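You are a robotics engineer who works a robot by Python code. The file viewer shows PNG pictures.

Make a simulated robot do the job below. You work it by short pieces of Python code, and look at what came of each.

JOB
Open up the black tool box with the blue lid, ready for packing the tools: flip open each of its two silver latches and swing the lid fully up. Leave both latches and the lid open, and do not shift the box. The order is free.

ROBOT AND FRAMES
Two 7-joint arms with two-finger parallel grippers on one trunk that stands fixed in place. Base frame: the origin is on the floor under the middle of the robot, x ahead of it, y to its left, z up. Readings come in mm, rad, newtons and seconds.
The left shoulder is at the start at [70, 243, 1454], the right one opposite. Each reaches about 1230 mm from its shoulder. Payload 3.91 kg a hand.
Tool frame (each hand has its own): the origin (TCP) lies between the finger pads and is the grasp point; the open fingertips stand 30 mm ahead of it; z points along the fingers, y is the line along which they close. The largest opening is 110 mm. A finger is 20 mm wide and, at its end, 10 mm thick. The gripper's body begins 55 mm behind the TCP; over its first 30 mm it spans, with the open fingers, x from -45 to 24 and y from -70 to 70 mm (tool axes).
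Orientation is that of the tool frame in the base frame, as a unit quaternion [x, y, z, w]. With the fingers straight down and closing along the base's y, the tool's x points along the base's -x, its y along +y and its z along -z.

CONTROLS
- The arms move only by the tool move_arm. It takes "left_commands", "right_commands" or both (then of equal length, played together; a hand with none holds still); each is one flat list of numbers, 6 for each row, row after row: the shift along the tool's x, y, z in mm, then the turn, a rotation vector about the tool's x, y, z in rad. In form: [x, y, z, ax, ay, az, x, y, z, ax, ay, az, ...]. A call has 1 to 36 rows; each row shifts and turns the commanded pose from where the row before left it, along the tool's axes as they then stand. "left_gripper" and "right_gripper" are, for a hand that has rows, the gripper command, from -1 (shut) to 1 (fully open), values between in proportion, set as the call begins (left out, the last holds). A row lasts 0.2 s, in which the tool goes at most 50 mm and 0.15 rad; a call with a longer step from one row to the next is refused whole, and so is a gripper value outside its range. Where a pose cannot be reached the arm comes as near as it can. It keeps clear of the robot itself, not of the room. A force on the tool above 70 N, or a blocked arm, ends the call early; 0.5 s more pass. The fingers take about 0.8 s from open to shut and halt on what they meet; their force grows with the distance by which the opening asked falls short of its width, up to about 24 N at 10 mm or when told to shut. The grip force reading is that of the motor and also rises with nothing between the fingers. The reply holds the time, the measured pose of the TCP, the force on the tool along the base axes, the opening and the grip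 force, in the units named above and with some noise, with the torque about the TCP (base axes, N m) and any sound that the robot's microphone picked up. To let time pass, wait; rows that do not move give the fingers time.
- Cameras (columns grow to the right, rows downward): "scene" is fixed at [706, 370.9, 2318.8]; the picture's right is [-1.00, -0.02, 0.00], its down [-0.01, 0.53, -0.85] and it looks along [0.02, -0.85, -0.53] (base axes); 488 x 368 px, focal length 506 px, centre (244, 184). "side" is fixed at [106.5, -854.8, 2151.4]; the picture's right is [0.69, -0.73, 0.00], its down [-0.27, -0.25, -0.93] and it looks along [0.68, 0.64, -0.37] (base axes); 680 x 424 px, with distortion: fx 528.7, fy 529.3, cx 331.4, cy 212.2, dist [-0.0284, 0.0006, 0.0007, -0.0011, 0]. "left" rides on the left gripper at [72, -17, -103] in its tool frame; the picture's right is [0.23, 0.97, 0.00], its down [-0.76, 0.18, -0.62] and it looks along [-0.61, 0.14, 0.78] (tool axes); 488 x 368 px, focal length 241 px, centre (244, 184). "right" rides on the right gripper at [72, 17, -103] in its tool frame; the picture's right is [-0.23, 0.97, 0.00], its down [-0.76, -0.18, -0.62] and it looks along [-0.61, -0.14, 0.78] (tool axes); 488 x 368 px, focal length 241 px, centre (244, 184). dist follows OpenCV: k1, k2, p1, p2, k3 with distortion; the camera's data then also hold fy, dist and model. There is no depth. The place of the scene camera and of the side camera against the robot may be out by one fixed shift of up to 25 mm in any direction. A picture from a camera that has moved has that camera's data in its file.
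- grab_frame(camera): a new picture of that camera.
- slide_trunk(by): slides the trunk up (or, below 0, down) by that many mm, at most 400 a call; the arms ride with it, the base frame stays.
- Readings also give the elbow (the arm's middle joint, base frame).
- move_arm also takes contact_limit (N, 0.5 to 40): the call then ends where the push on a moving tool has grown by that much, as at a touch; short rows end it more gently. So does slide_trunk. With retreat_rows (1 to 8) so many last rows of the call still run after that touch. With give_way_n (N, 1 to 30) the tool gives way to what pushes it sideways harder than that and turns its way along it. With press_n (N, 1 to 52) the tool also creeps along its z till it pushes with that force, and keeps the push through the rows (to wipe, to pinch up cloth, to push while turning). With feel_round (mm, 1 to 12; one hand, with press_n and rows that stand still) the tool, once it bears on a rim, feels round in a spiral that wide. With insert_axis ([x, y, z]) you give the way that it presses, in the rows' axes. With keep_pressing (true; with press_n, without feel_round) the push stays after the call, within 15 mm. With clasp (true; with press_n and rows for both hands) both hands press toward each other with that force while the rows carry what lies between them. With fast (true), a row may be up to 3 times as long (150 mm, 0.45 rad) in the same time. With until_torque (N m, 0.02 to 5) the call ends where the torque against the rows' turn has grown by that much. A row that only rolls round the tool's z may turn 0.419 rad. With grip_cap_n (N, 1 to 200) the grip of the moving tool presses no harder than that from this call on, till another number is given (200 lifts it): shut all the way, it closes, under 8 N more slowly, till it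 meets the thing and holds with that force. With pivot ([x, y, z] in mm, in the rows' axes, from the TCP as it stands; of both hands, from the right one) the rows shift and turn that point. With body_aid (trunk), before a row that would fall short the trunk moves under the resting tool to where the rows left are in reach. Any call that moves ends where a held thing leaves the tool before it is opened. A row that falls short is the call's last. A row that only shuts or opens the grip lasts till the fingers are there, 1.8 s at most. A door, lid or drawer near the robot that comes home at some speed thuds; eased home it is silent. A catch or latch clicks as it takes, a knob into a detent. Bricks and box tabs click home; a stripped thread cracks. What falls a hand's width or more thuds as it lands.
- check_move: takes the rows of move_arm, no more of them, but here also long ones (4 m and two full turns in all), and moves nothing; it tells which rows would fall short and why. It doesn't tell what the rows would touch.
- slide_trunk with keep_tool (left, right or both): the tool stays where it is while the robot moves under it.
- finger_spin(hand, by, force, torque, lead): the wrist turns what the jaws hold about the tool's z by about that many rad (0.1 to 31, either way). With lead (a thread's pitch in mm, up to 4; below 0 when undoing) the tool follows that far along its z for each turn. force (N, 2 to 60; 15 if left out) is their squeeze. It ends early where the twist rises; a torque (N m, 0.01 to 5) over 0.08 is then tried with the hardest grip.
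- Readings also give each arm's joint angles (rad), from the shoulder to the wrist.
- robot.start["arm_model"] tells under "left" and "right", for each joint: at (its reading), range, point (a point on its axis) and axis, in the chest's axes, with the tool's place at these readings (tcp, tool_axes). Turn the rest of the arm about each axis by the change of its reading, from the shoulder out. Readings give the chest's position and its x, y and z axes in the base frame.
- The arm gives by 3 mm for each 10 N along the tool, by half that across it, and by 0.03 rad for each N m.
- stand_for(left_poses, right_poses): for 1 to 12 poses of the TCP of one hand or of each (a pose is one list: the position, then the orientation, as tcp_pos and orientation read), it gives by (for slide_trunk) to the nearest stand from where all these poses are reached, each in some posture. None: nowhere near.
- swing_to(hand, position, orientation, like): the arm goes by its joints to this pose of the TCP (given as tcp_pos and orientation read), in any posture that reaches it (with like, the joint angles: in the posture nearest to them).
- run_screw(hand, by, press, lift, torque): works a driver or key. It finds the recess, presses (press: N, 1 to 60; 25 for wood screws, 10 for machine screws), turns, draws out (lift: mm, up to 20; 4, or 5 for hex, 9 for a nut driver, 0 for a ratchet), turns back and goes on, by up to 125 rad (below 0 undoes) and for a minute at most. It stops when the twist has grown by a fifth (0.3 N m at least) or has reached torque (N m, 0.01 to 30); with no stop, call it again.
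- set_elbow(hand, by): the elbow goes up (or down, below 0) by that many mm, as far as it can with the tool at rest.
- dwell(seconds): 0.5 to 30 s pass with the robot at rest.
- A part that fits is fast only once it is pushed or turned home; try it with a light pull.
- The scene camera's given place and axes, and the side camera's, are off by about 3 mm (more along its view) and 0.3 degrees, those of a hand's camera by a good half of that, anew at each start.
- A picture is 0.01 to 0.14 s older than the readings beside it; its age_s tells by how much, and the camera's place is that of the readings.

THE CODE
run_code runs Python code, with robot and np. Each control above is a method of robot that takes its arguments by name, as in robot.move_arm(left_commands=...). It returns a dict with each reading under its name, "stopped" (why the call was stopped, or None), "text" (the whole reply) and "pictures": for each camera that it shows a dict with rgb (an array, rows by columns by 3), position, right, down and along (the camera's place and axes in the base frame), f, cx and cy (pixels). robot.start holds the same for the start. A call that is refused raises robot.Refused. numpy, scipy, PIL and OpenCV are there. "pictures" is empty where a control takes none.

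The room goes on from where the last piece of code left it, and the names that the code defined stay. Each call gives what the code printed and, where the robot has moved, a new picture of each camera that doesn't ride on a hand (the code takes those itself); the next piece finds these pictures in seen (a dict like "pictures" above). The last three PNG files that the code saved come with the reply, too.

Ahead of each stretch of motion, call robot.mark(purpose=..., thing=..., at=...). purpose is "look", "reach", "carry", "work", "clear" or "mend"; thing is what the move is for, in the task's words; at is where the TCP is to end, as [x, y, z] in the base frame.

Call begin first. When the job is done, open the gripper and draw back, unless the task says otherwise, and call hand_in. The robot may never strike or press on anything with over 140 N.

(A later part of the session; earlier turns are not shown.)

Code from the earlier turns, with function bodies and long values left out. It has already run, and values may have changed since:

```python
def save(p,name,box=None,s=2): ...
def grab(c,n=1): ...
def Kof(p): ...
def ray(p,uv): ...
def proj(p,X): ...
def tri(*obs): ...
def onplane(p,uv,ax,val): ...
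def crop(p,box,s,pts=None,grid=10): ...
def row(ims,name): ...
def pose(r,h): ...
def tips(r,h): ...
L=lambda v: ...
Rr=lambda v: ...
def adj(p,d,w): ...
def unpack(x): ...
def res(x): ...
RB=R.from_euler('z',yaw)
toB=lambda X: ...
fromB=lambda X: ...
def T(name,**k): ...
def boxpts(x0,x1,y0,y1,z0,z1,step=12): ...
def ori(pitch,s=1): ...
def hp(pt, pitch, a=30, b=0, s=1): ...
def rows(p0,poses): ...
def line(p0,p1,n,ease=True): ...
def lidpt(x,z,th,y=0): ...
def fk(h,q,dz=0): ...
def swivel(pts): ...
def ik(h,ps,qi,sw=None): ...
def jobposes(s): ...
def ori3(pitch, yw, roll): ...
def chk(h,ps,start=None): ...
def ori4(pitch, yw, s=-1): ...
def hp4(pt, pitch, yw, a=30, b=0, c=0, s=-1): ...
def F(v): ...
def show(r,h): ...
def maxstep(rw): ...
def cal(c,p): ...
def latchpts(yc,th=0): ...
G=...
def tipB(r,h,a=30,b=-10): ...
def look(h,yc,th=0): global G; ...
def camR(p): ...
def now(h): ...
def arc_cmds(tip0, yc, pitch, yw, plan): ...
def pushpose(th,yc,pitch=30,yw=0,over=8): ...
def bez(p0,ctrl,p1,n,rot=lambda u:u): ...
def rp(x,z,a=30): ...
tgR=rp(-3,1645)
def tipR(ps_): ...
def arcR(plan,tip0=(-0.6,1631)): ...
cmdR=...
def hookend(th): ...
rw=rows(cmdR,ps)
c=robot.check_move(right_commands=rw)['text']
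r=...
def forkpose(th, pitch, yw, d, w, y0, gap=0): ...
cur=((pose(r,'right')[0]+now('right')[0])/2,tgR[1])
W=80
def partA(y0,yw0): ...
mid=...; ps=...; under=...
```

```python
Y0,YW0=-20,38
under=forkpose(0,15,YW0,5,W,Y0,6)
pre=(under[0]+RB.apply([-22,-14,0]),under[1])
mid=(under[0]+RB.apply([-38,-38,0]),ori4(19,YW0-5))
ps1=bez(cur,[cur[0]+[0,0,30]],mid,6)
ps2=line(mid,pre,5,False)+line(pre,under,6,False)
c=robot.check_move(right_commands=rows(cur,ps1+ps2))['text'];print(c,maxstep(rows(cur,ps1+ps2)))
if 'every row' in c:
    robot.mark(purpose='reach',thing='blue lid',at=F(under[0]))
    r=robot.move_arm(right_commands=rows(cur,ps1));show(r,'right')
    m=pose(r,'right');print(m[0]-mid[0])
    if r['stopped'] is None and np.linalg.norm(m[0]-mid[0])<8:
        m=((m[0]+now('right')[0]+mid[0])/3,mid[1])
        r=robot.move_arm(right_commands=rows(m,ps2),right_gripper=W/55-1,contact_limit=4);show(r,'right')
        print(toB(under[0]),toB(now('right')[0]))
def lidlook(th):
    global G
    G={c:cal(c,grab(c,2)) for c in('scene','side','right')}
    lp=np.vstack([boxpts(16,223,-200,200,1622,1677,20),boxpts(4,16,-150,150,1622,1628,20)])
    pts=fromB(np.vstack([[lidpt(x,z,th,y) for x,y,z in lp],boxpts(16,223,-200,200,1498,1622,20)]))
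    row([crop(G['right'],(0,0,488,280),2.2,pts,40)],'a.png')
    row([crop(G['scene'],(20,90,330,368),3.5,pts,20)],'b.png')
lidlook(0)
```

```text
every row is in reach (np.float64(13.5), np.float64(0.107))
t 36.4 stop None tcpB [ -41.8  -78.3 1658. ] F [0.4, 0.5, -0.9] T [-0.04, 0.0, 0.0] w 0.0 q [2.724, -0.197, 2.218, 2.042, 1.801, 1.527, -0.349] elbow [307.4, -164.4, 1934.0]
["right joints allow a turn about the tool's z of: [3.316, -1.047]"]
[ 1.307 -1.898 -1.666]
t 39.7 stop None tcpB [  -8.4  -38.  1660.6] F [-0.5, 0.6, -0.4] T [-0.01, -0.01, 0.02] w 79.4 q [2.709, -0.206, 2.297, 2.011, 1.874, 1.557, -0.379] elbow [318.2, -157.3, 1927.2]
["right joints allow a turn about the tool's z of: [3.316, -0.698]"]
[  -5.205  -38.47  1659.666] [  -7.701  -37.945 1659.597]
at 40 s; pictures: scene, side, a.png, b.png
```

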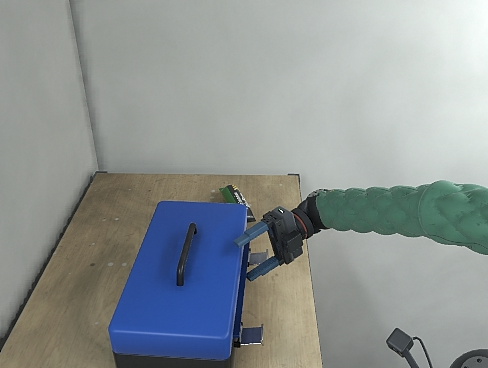

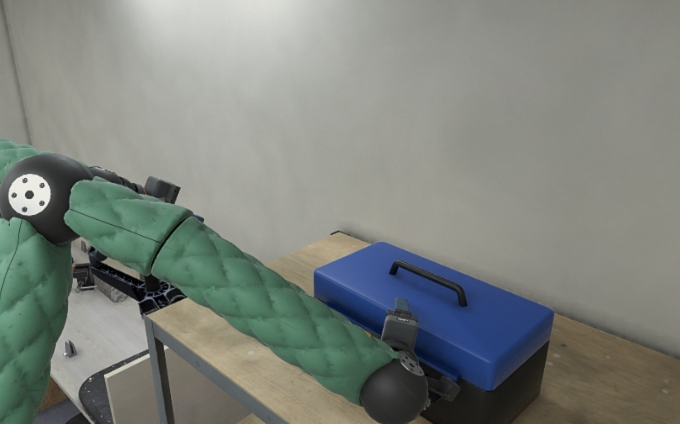

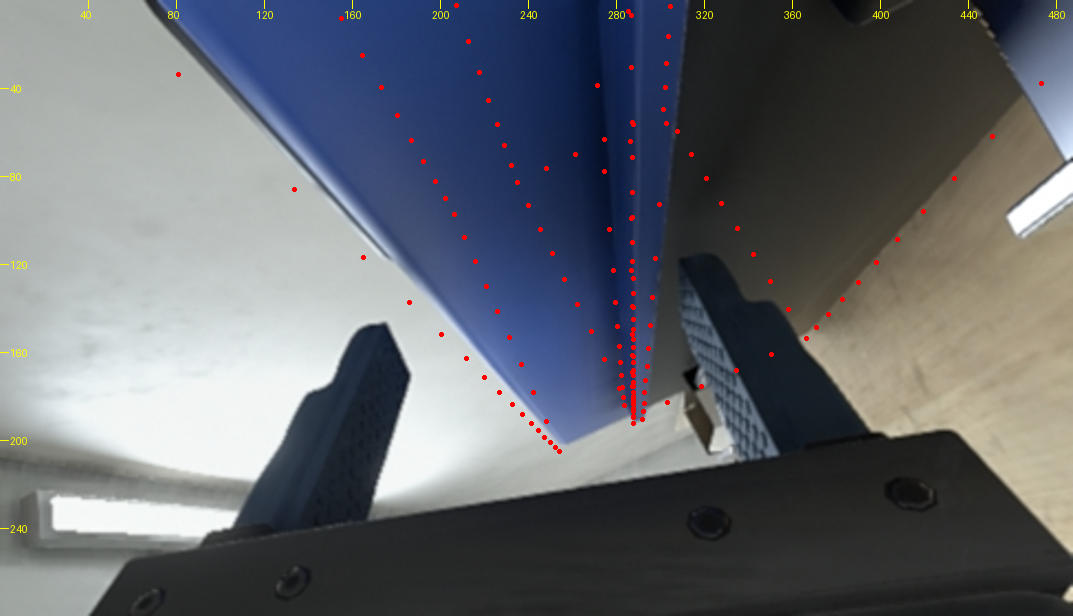

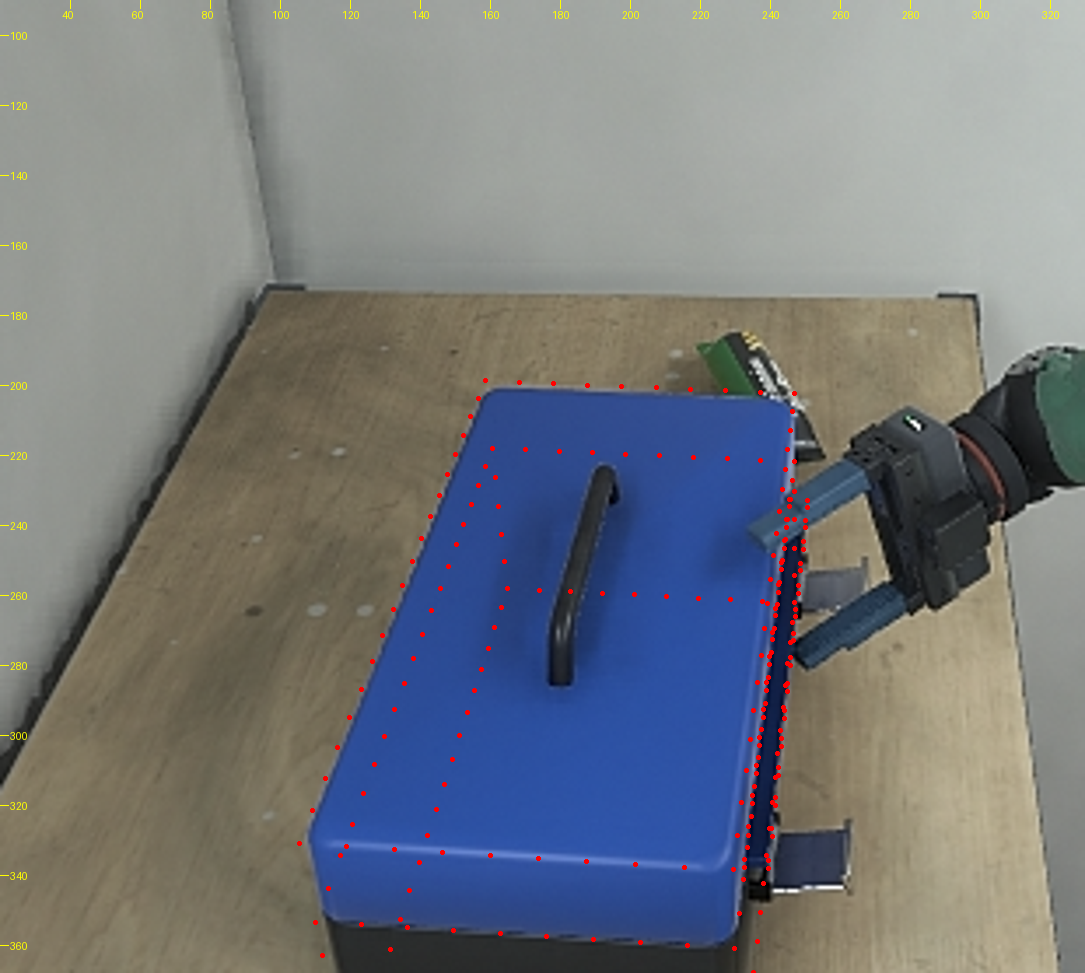

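```python
def pA(t):return forkpose(t,np.interp(t,[0,7,54],[15,17,52]),np.interp(t,[0,11,54],[YW0,YW0,8]),np.interp(t,[0,6,40],[4.5,4,42]),W,Y0)
cur=((pose(r,'right')[0]+now('right')[0])/2,under[1])
ps=[forkpose(0,15,YW0,4.5,W,Y0,3)]+[pA(t) for t in[0,1,2,3,4,5,6,7,8,9,10,11]]
rw=rows(cur,ps);c=robot.check_move(right_commands=rw)['text'];print(c)
if 'every row' in c:
    robot.mark(purpose='work',thing='blue lid',at=F(ps[-1][0]))
    r=robot.move_arm(right_commands=rw,contact_limit=14);show(r,'right');cmdR=ps[-1]
    print(toB(cmdR[0]),toB(now('right')[0]))
    lidlook(11)
```

```text
every row is in reach
t 42.7 stop None tcpB [   9.   -38.8 1705. ] F [-2.0, 0.8, -2.3] T [0.07, 0.14, 0.01] w 80.1 q [2.721, -0.216, 2.274, 1.904, 1.791, 1.531, -0.199] elbow [311.0, -154.9, 1931.2]
["right joints allow a turn about the tool's z of: [3.142, -0.698]"]
[   8.484  -38.47  1706.181] [   9.243  -37.998 1703.565]
at 43 s; pictures: scene, side, a.png, b.png
```

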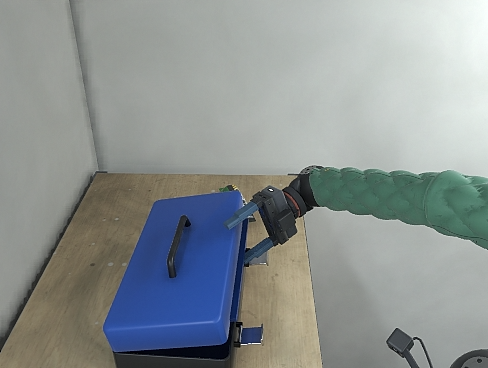

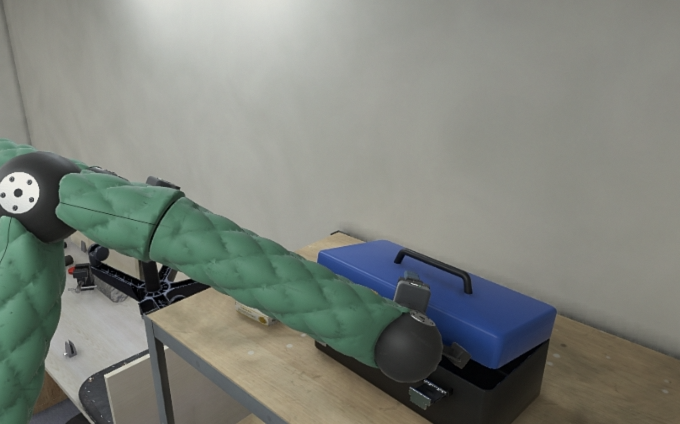

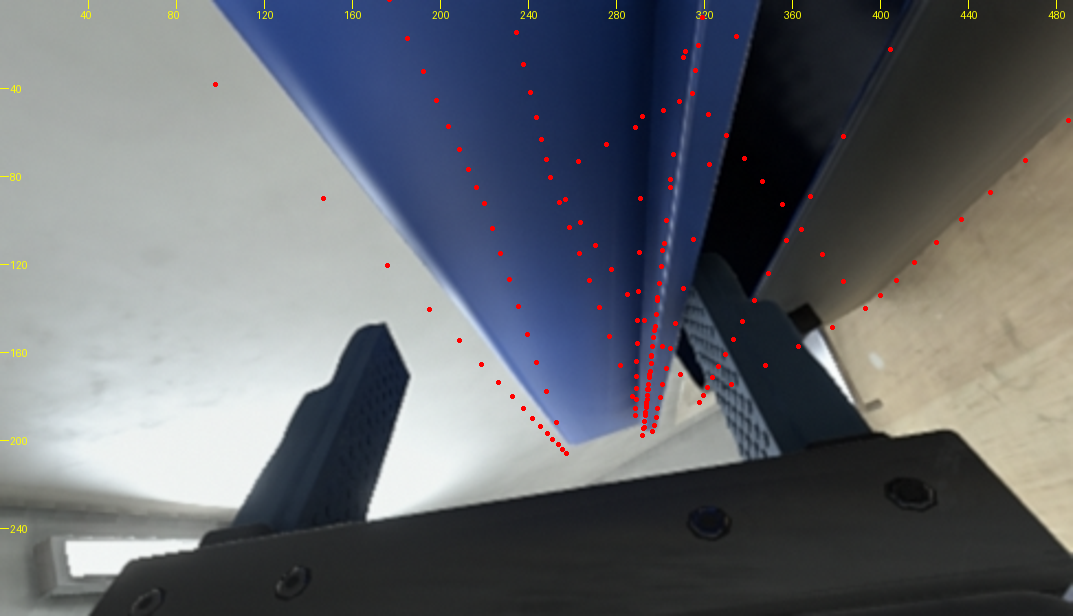

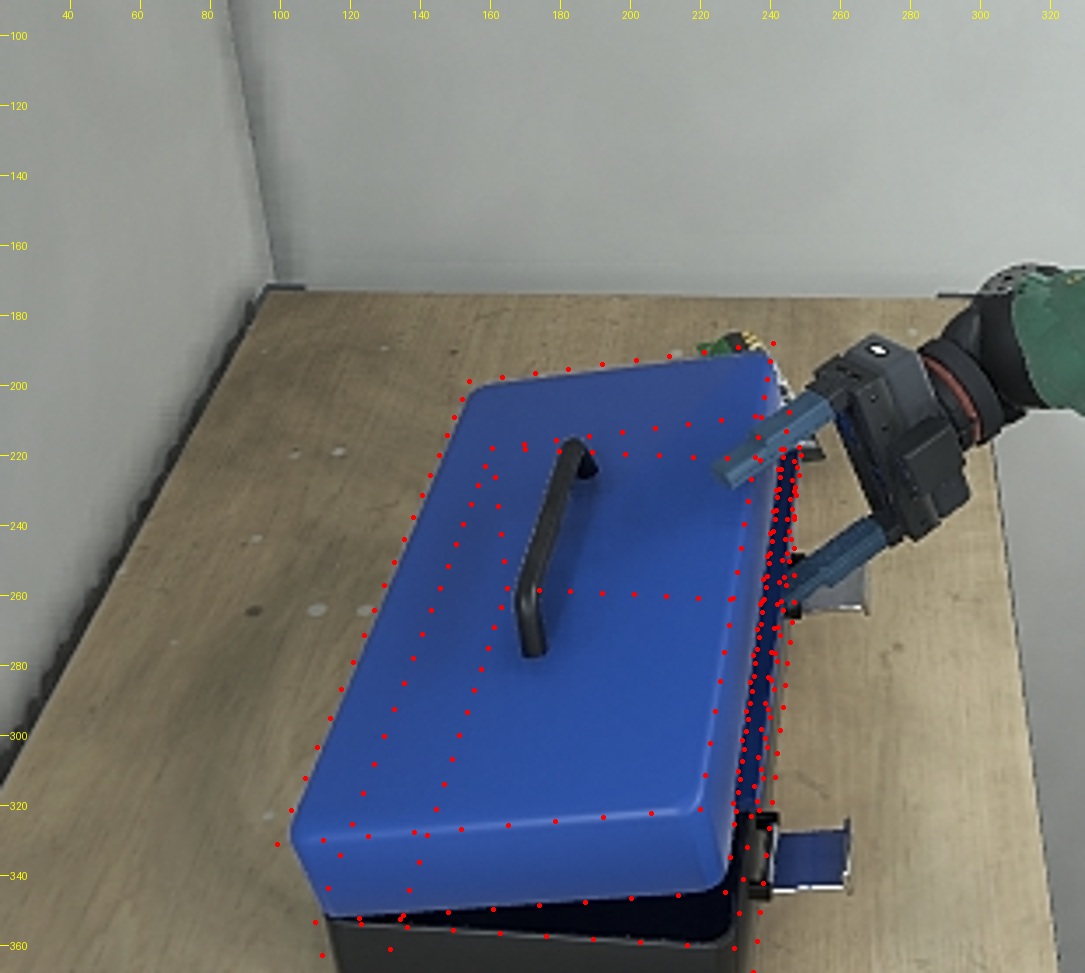

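```python
ps=[pA(t) for t in[12.5,15,18,21.5,25,28.5,32,35.5,39,42.5,46,49.5,52.5,54]]
rw=rows(cmdR,ps);c=robot.check_move(right_commands=rw)['text'];print(c,maxstep(rw))
if 'every row' in c:
    robot.mark(purpose='work',thing='blue lid',at=F(ps[-1][0]))
    r=robot.move_arm(right_commands=rw);show(r,'right');cmdR=ps[-1]
    print(toB(cmdR[0]),toB(now('right')[0]))
    lidlook(54)
```

```text
every row is in reach (np.float64(14.0), np.float64(0.062))
t 46.7 stop None tcpB [ 135.6  -23.2 1815. ] F [-0.8, 1.1, -0.6] T [0.0, -0.01, -0.04] w 79.4 q [2.656, -0.244, 2.302, 1.339, 1.063, 1.199, 0.778] elbow [340.1, -136.8, 1912.6]
["right joints allow a turn about the tool's z of: [0.0, -3.84]"]
[ 132.951  -24.175 1813.793] [ 136.094  -24.485 1816.021]
at 47 s; pictures: scene, side, a.png, b.png
```

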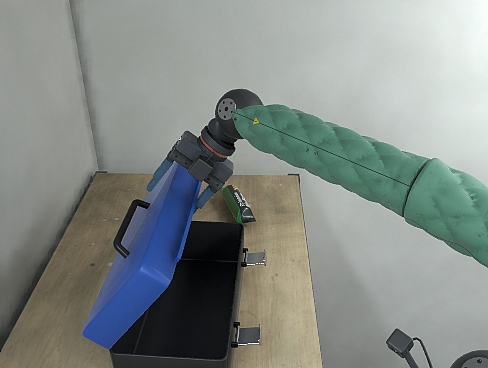

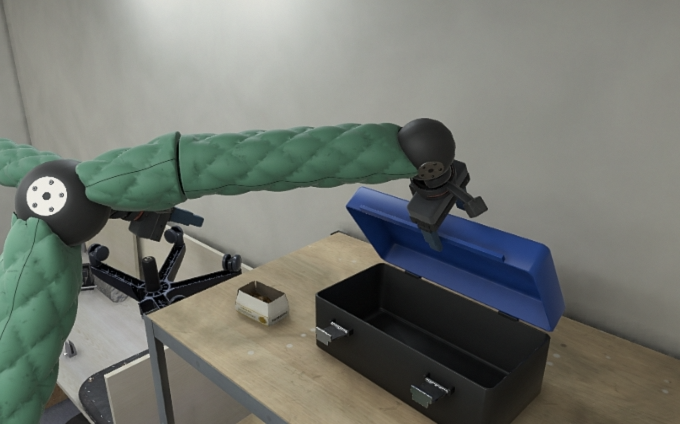

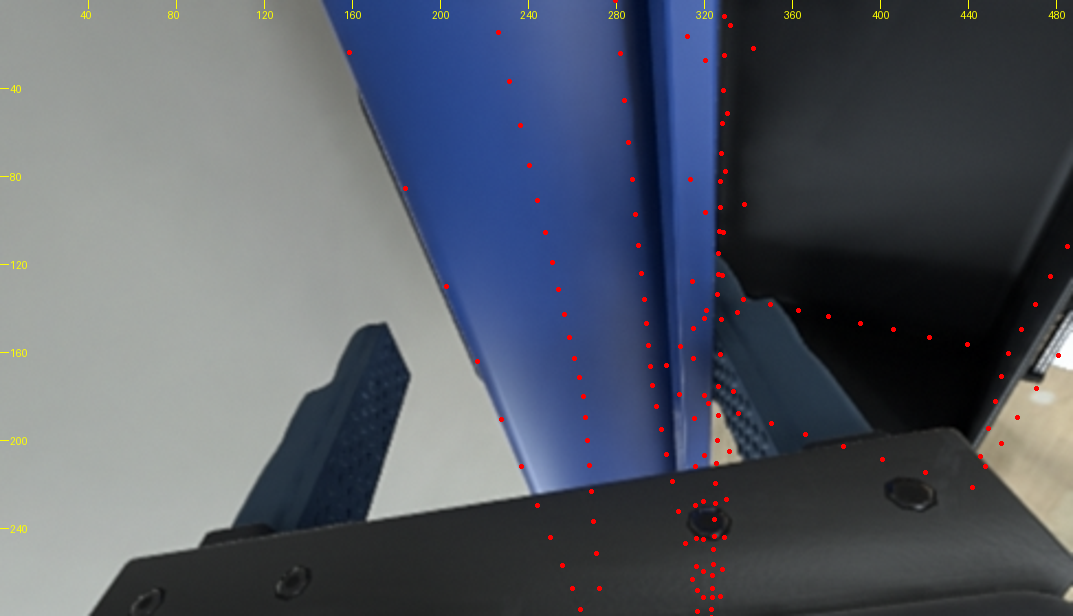

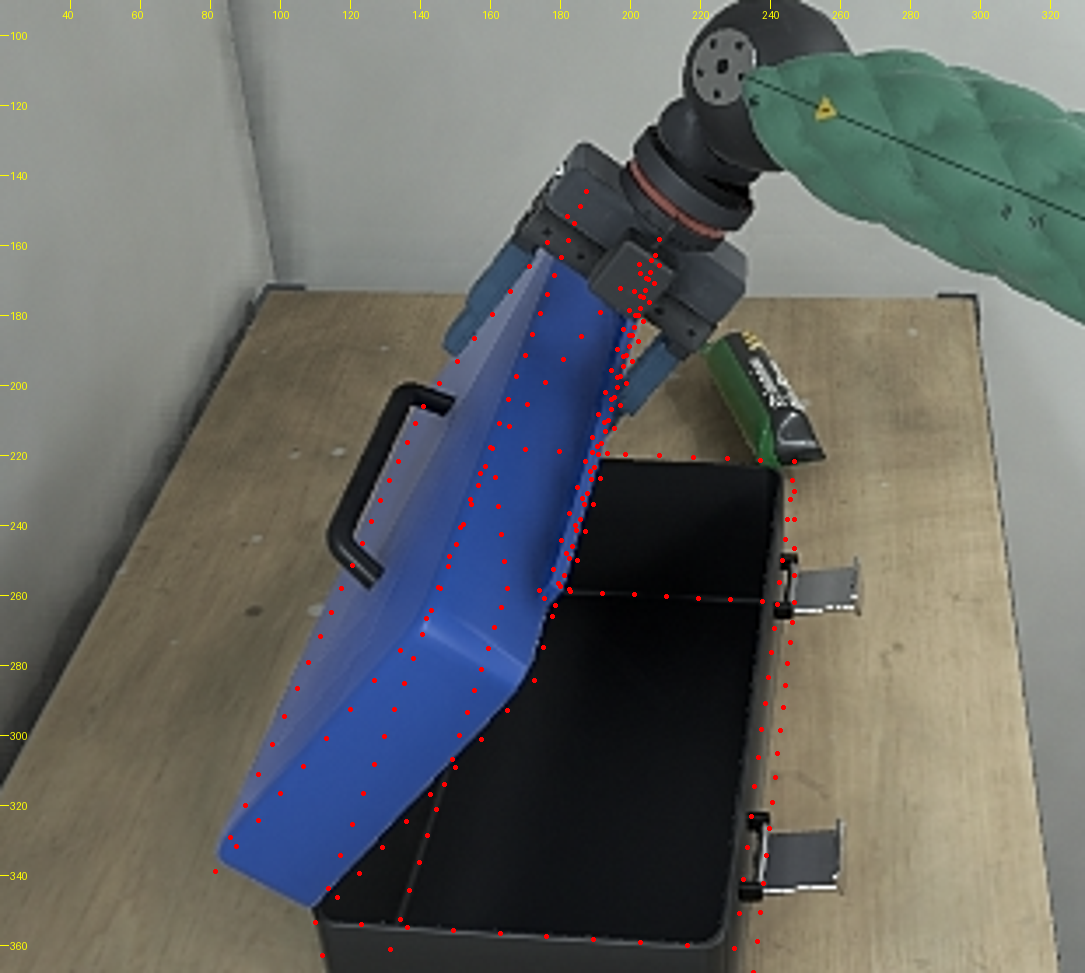

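```python
H=np.array([226.,1622.]);W2=63
def pB(t,gap=0,w=W2):return forkpose(t,np.interp(t,[54,70,85,95,105,115],[52,62,65,63,59,52]),np.interp(t,[54,66],[8,0]),np.interp(t,[54,70,85,95,105,115],[44,46,52,58,64,68]),w,Y0,gap)
cur=((pose(r,'right')[0]+now('right')[0])/2,cmdR[1])
ps=[pB(t) for t in[58,60,63,66,69,72,75,78,81,84,86,87]]
rw=rows(cur,ps);c=robot.check_move(right_commands=rw)['text'];print(c,maxstep(rw),np.array(rw[:6]))
print(robot.check_move(right_commands=rows(cur,ps+[pB(t) for t in(95,100,105,110,115)]))['text'][:150])
if 'every row' in c:
    robot.mark(purpose='work',thing='blue lid',at=F(ps[-1][0]))
    r=robot.move_arm(right_commands=rw,right_gripper=W2/55-1);show(r,'right');cmdR=ps[-1]
    print(toB(cmdR[0]),toB(now('right')[0]))
    lidlook(87)
    def sideov(th,name='c.png'):
        lp=np.vstack([boxpts(16,223,-200,200,1622,1622,15),boxpts(4,4,-150,150,1622,1622,15)])
        pts=fromB(np.vstack([[lidpt(x,z,th,y) for x,y,z in lp],boxpts(16,223,-200,200,1622,1622,15)]))
        row([crop(G['side'],(290,130,620,424),3.5,pts,20)],name)
    sideov(87)
```

```text
every row is in reach (np.float64(11.4), np.float64(0.064)) [-0.627 -5.04   3.288 -0.043  0.047  0.005]
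every row is in reach
t 49.5 stop None tcpB [ 244.9  -20.9 1832.5] F [0.9, 0.3, 0.4] T [-0.02, -0.04, -0.01] w 63.0 q [2.395, -0.105, 2.213, 0.747, 0.862, 1.468, 1.14] elbow [454.3, -216.1, 1831.7]
["right joints allow a turn about the tool's z of: [1.92, -4.189]"]
[ 247.624  -20.    1833.798] [ 247.238  -21.621 1832.59 ]
at 50 s; pictures: scene, side, a.png, b.png, c.png
```

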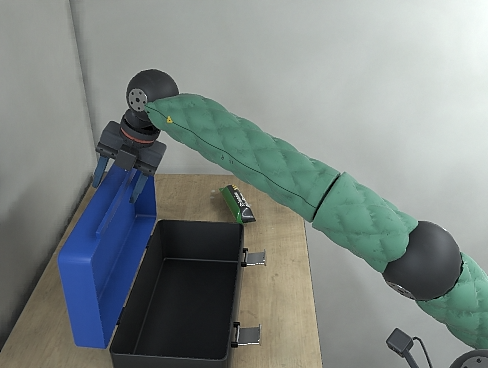

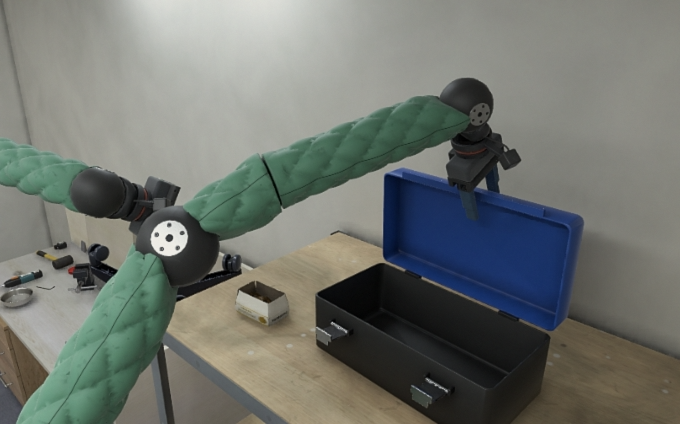

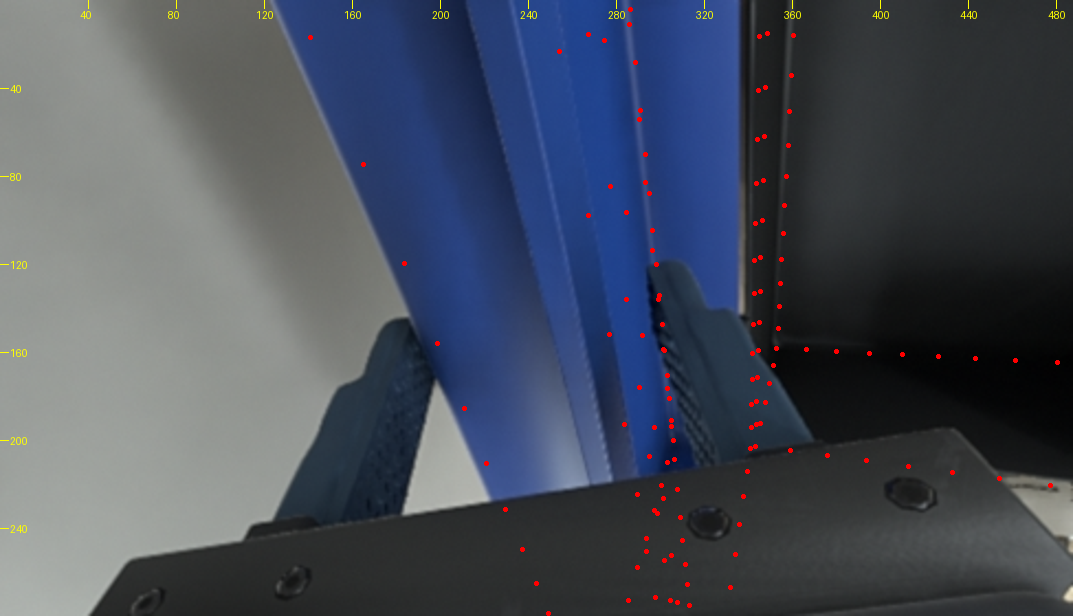

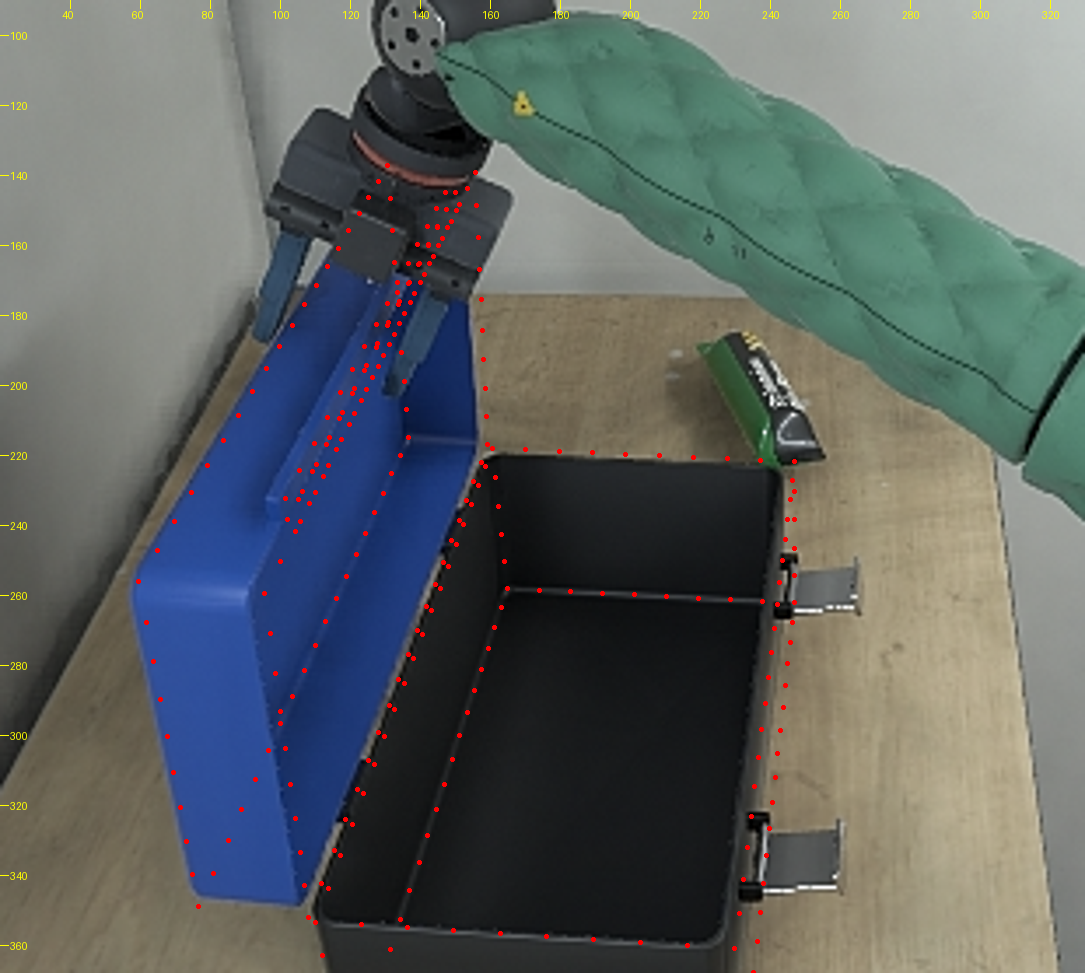

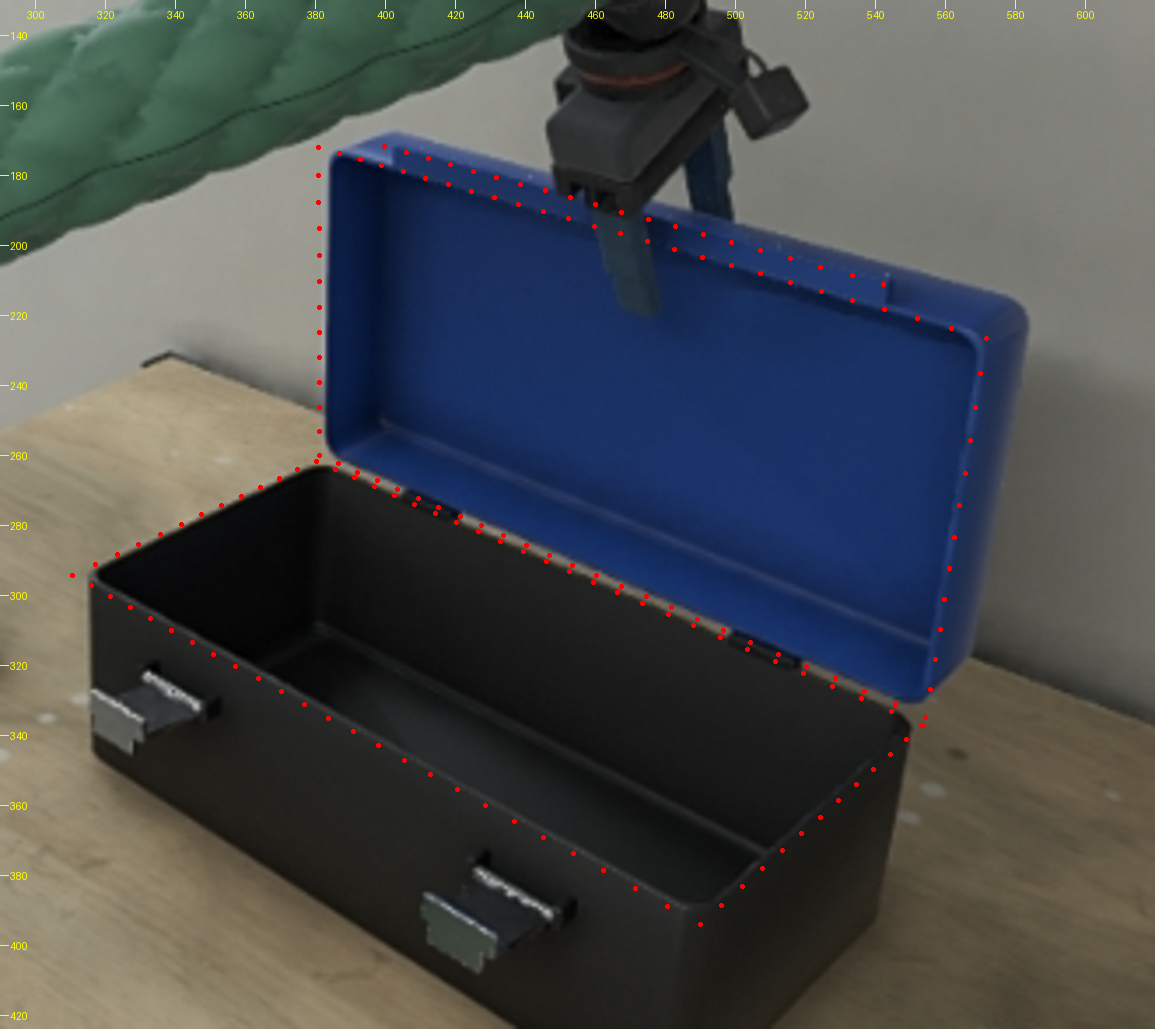

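```python
def pC(t):
    pi=np.interp(t,[90,98,108,118],[64.5,62.5,57,49]);be=np.radians(t-pi)
    need=55*np.cos(be)+np.sin(be);d=14*np.cos(be)+55*np.sin(be)+12
    return forkpose(t,pi,0,d,W2,Y0,W2-need)
cur=((pose(r,'right')[0]+now('right')[0])/2,cmdR[1])
ps=[pC(t) for t in np.arange(91.5,108.1,1.5)]
rw=rows(cur,ps);c=robot.check_move(right_commands=rw)['text'];print(c,maxstep(rw),np.array(rw[:12]))
if 'every row' in c:
    robot.mark(purpose='work',thing='blue lid',at=F(ps[-1][0]))
    r=robot.move_arm(right_commands=rw,contact_limit=3.5);show(r,'right');cmdR=ps[-1]
    print(toB(cmdR[0]),toB(now('right')[0]))
    lidlook(108);sideov(108)
```

```text
every row is in reach (np.float64(5.9), np.float64(0.014)) [-1.255 -3.067  3.236  0.008 -0.     0.     0.    -4.006  4.043  0.007 -0.    -0.   ]
t 50.6 stop stopped in row 3 (right hand): the force on the tool changed by as much as was asked; the commanded pose now lies on the row's line, as far along as the tool got tcpB [ 247.2  -20.2 1831.6] F [1.0, -0.1, 0.0] T [-0.02, -0.03, -0.01] w 62.9 q [2.391, -0.106, 2.21, 0.747, 0.869, 1.459, 1.14] elbow [457.2, -213.6, 1836.5]
["right joints allow a turn about the tool's z of: [1.92, -4.189]", "stopped in row 3 (right hand): the force on the tool changed by as much as was asked; the commanded pose now lies on the row's line, as far along as the tool got"]
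[ 306.362  -20.    1800.764] [ 250.047  -19.73  1832.454]
at 51 s; pictures: scene, side, a.png, b.png, c.png
```

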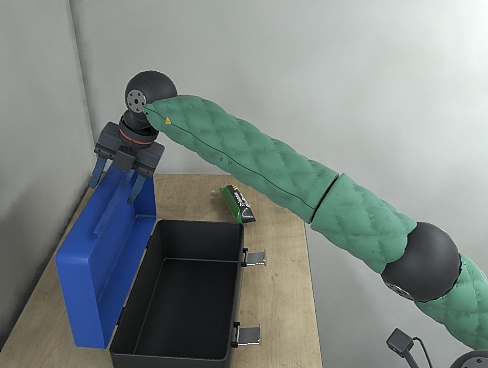

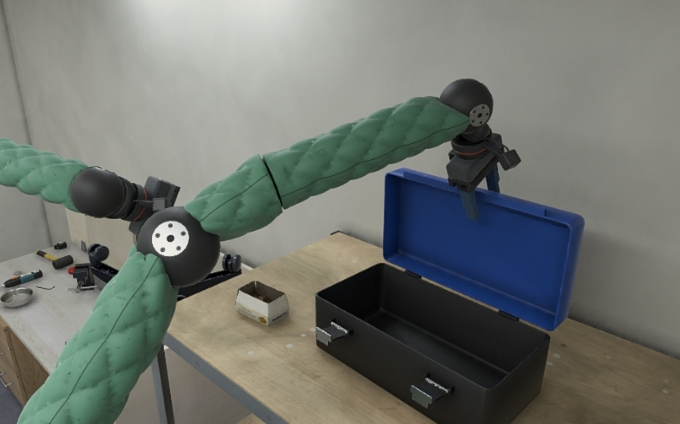

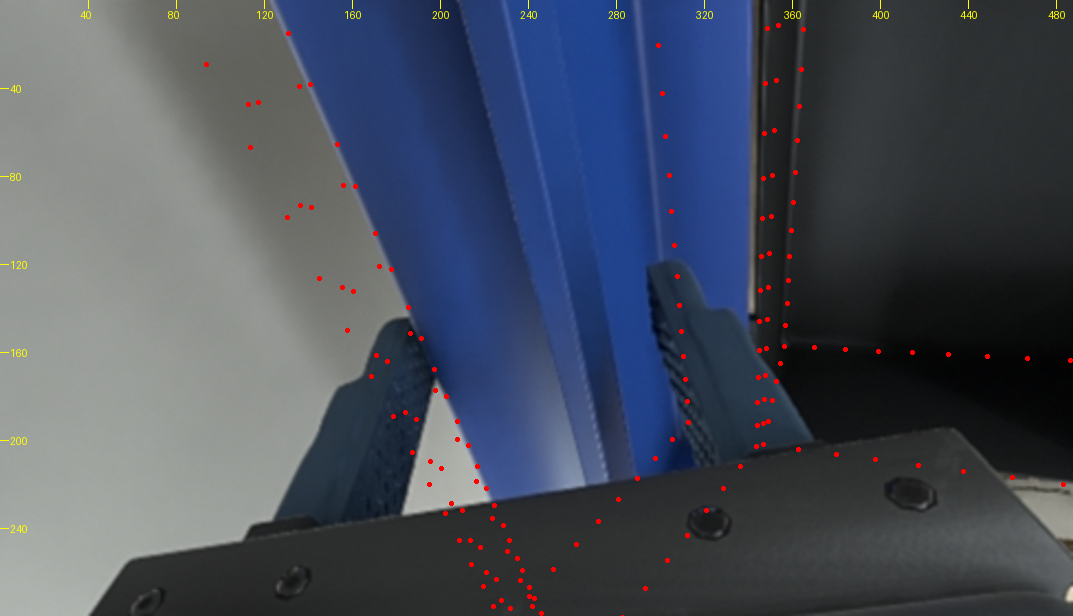

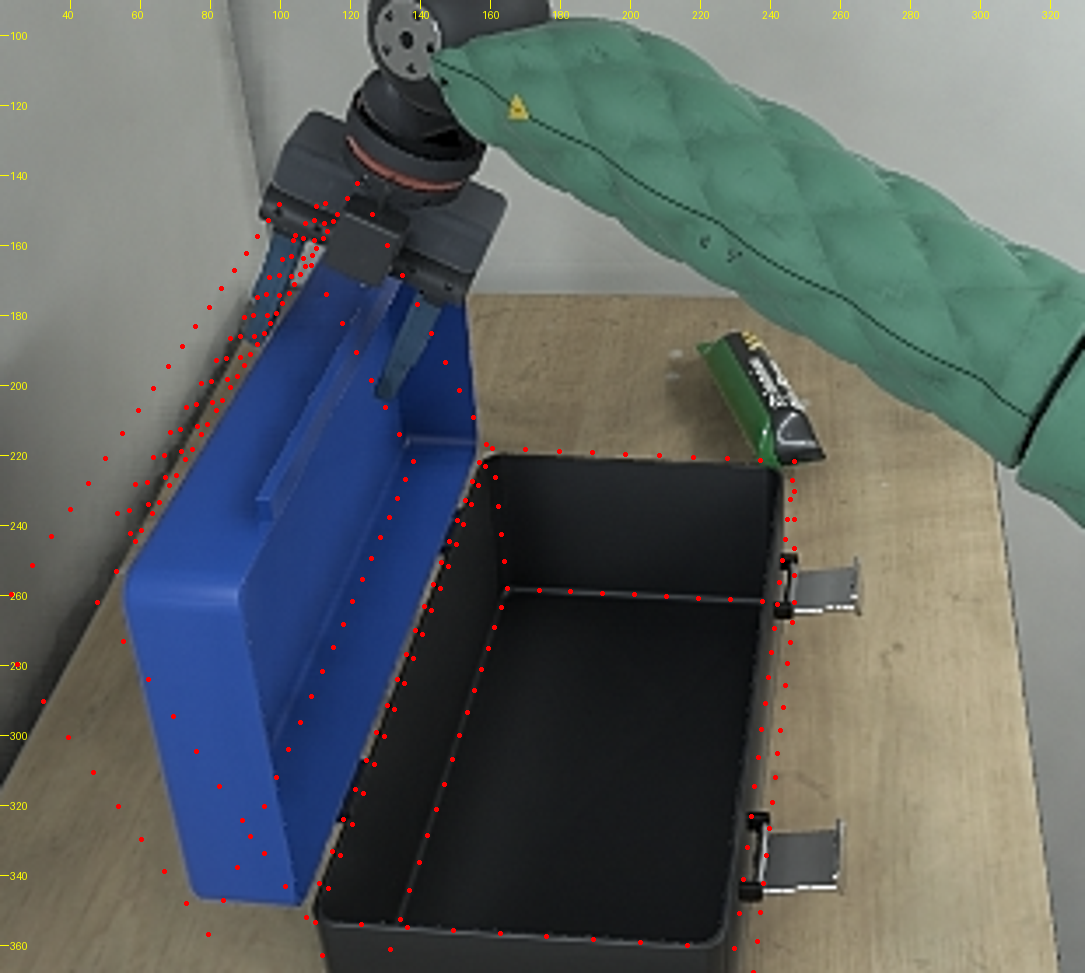

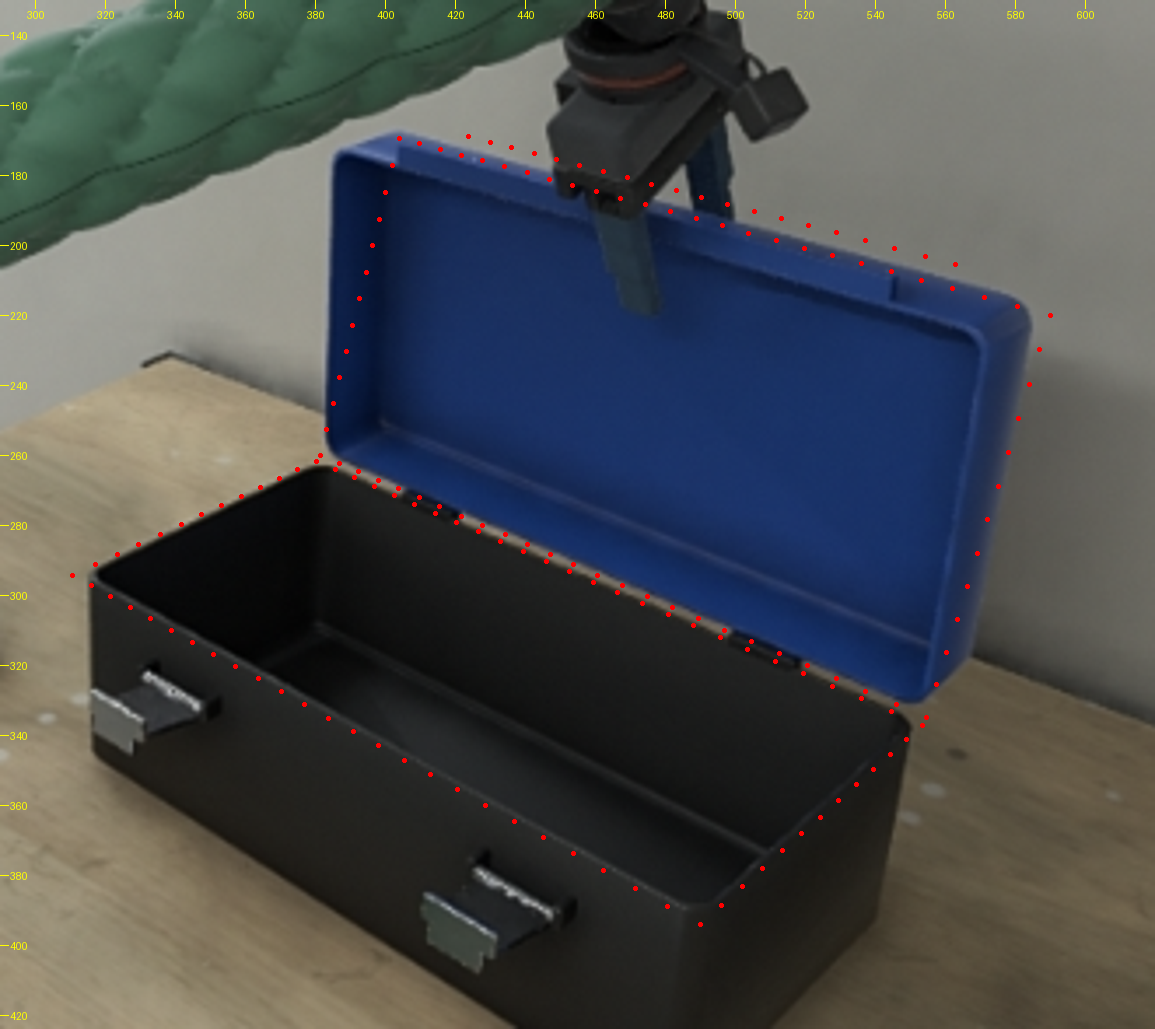

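```python
x=toB(tri((G['side'],(404.3,171.7)),(G['scene'],(95.3,232.3)))[0]);print(x,np.hypot(x[0]-H[0],x[2]-H[1]),np.degrees(np.arctan2(x[2]-H[1],H[0]-x[0]))-0.8)
cur=((pose(r,'right')[0]+now('right')[0])/2,pose(r,'right')[1])
for th in(89,90,91):
    print(th,[cur[1].inv().apply(fromB(lidpt(a,b,th,Y0))-cur[0]).round(1) for a,b in[(18,1677),(4,1622),(19,1622)]],toB(pC(th)[0]).round(1))
print(toB(cur[0]),np.degrees(np.arcsin(-cur[1].apply([0,0,1])[2])))
```

```text
[ 229.789  149.641 1842.1  ] 220.13260634137592 90.18617011807095
89 [array([ -0. , -25.4,  13.5]), array([  0.1,  18.6, -22.3]), array([ 0.1, 24.9, -8.7])] [ 241.2  -20.  1833.6]
90 [array([ -0. , -28.3,  15.9]), array([  0.1,  15.1, -20.6]), array([ 0.1, 21.7, -7.1])] [ 244.8  -20.  1832.7]
91 [array([ -0.1, -31.1,  18.4]), array([  0.1,  11.7, -18.9]), array([ 0.1, 18.4, -5.5])] [ 248.4  -20.  1831.5]
[ 248.606  -19.947 1832.027] 64.17123854525738
at 51 s; pictures: none, as the robot has not moved
```

```python
def pC(t):
    pi=np.interp(t,[90,98,108,118],[64.5,62.5,57,49]);be=np.radians(t-pi)
    need=55*np.cos(be)+np.sin(be);d=14*np.cos(be)+55*np.sin(be)+np.interp(t,[91,108],[12,10])
    return forkpose(t,pi,0,d,W2,Y0,W2-need)
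ps=[pC(t) for t in np.arange(92.5,109.1,1.5)]
rw=rows(pC(91),ps);c=robot.check_move(right_commands=rw)['text'];print(c,maxstep(rw))
def lidangle():
    pass
if 'every row' in c:
    robot.mark(purpose='work',thing='blue lid',at=F(ps[-1][0]))
    r=robot.move_arm(right_commands=rw,contact_limit=11);show(r,'right');cmdR=ps[-1]
    print(toB(cmdR[0]),toB(now('right')[0]))
    lidlook(108);sideov(108)
```

```text
every row is in reach (np.float64(6.0), np.float64(0.019))
t 54.4 stop None tcpB [ 308.4  -18.8 1800.6] F [-0.2, 0.2, 0.0] T [0.04, -0.01, 0.01] w 62.8 q [2.309, -0.101, 2.162, 0.712, 1.009, 1.299, 1.126] elbow [482.7, -218.9, 1803.5]
["right joints allow a turn about the tool's z of: [1.745, -4.189]"]
[ 308.42   -20.    1799.858] [ 308.851  -20.946 1799.765]
at 54 s; pictures: scene, side, a.png, b.png, c.png
```

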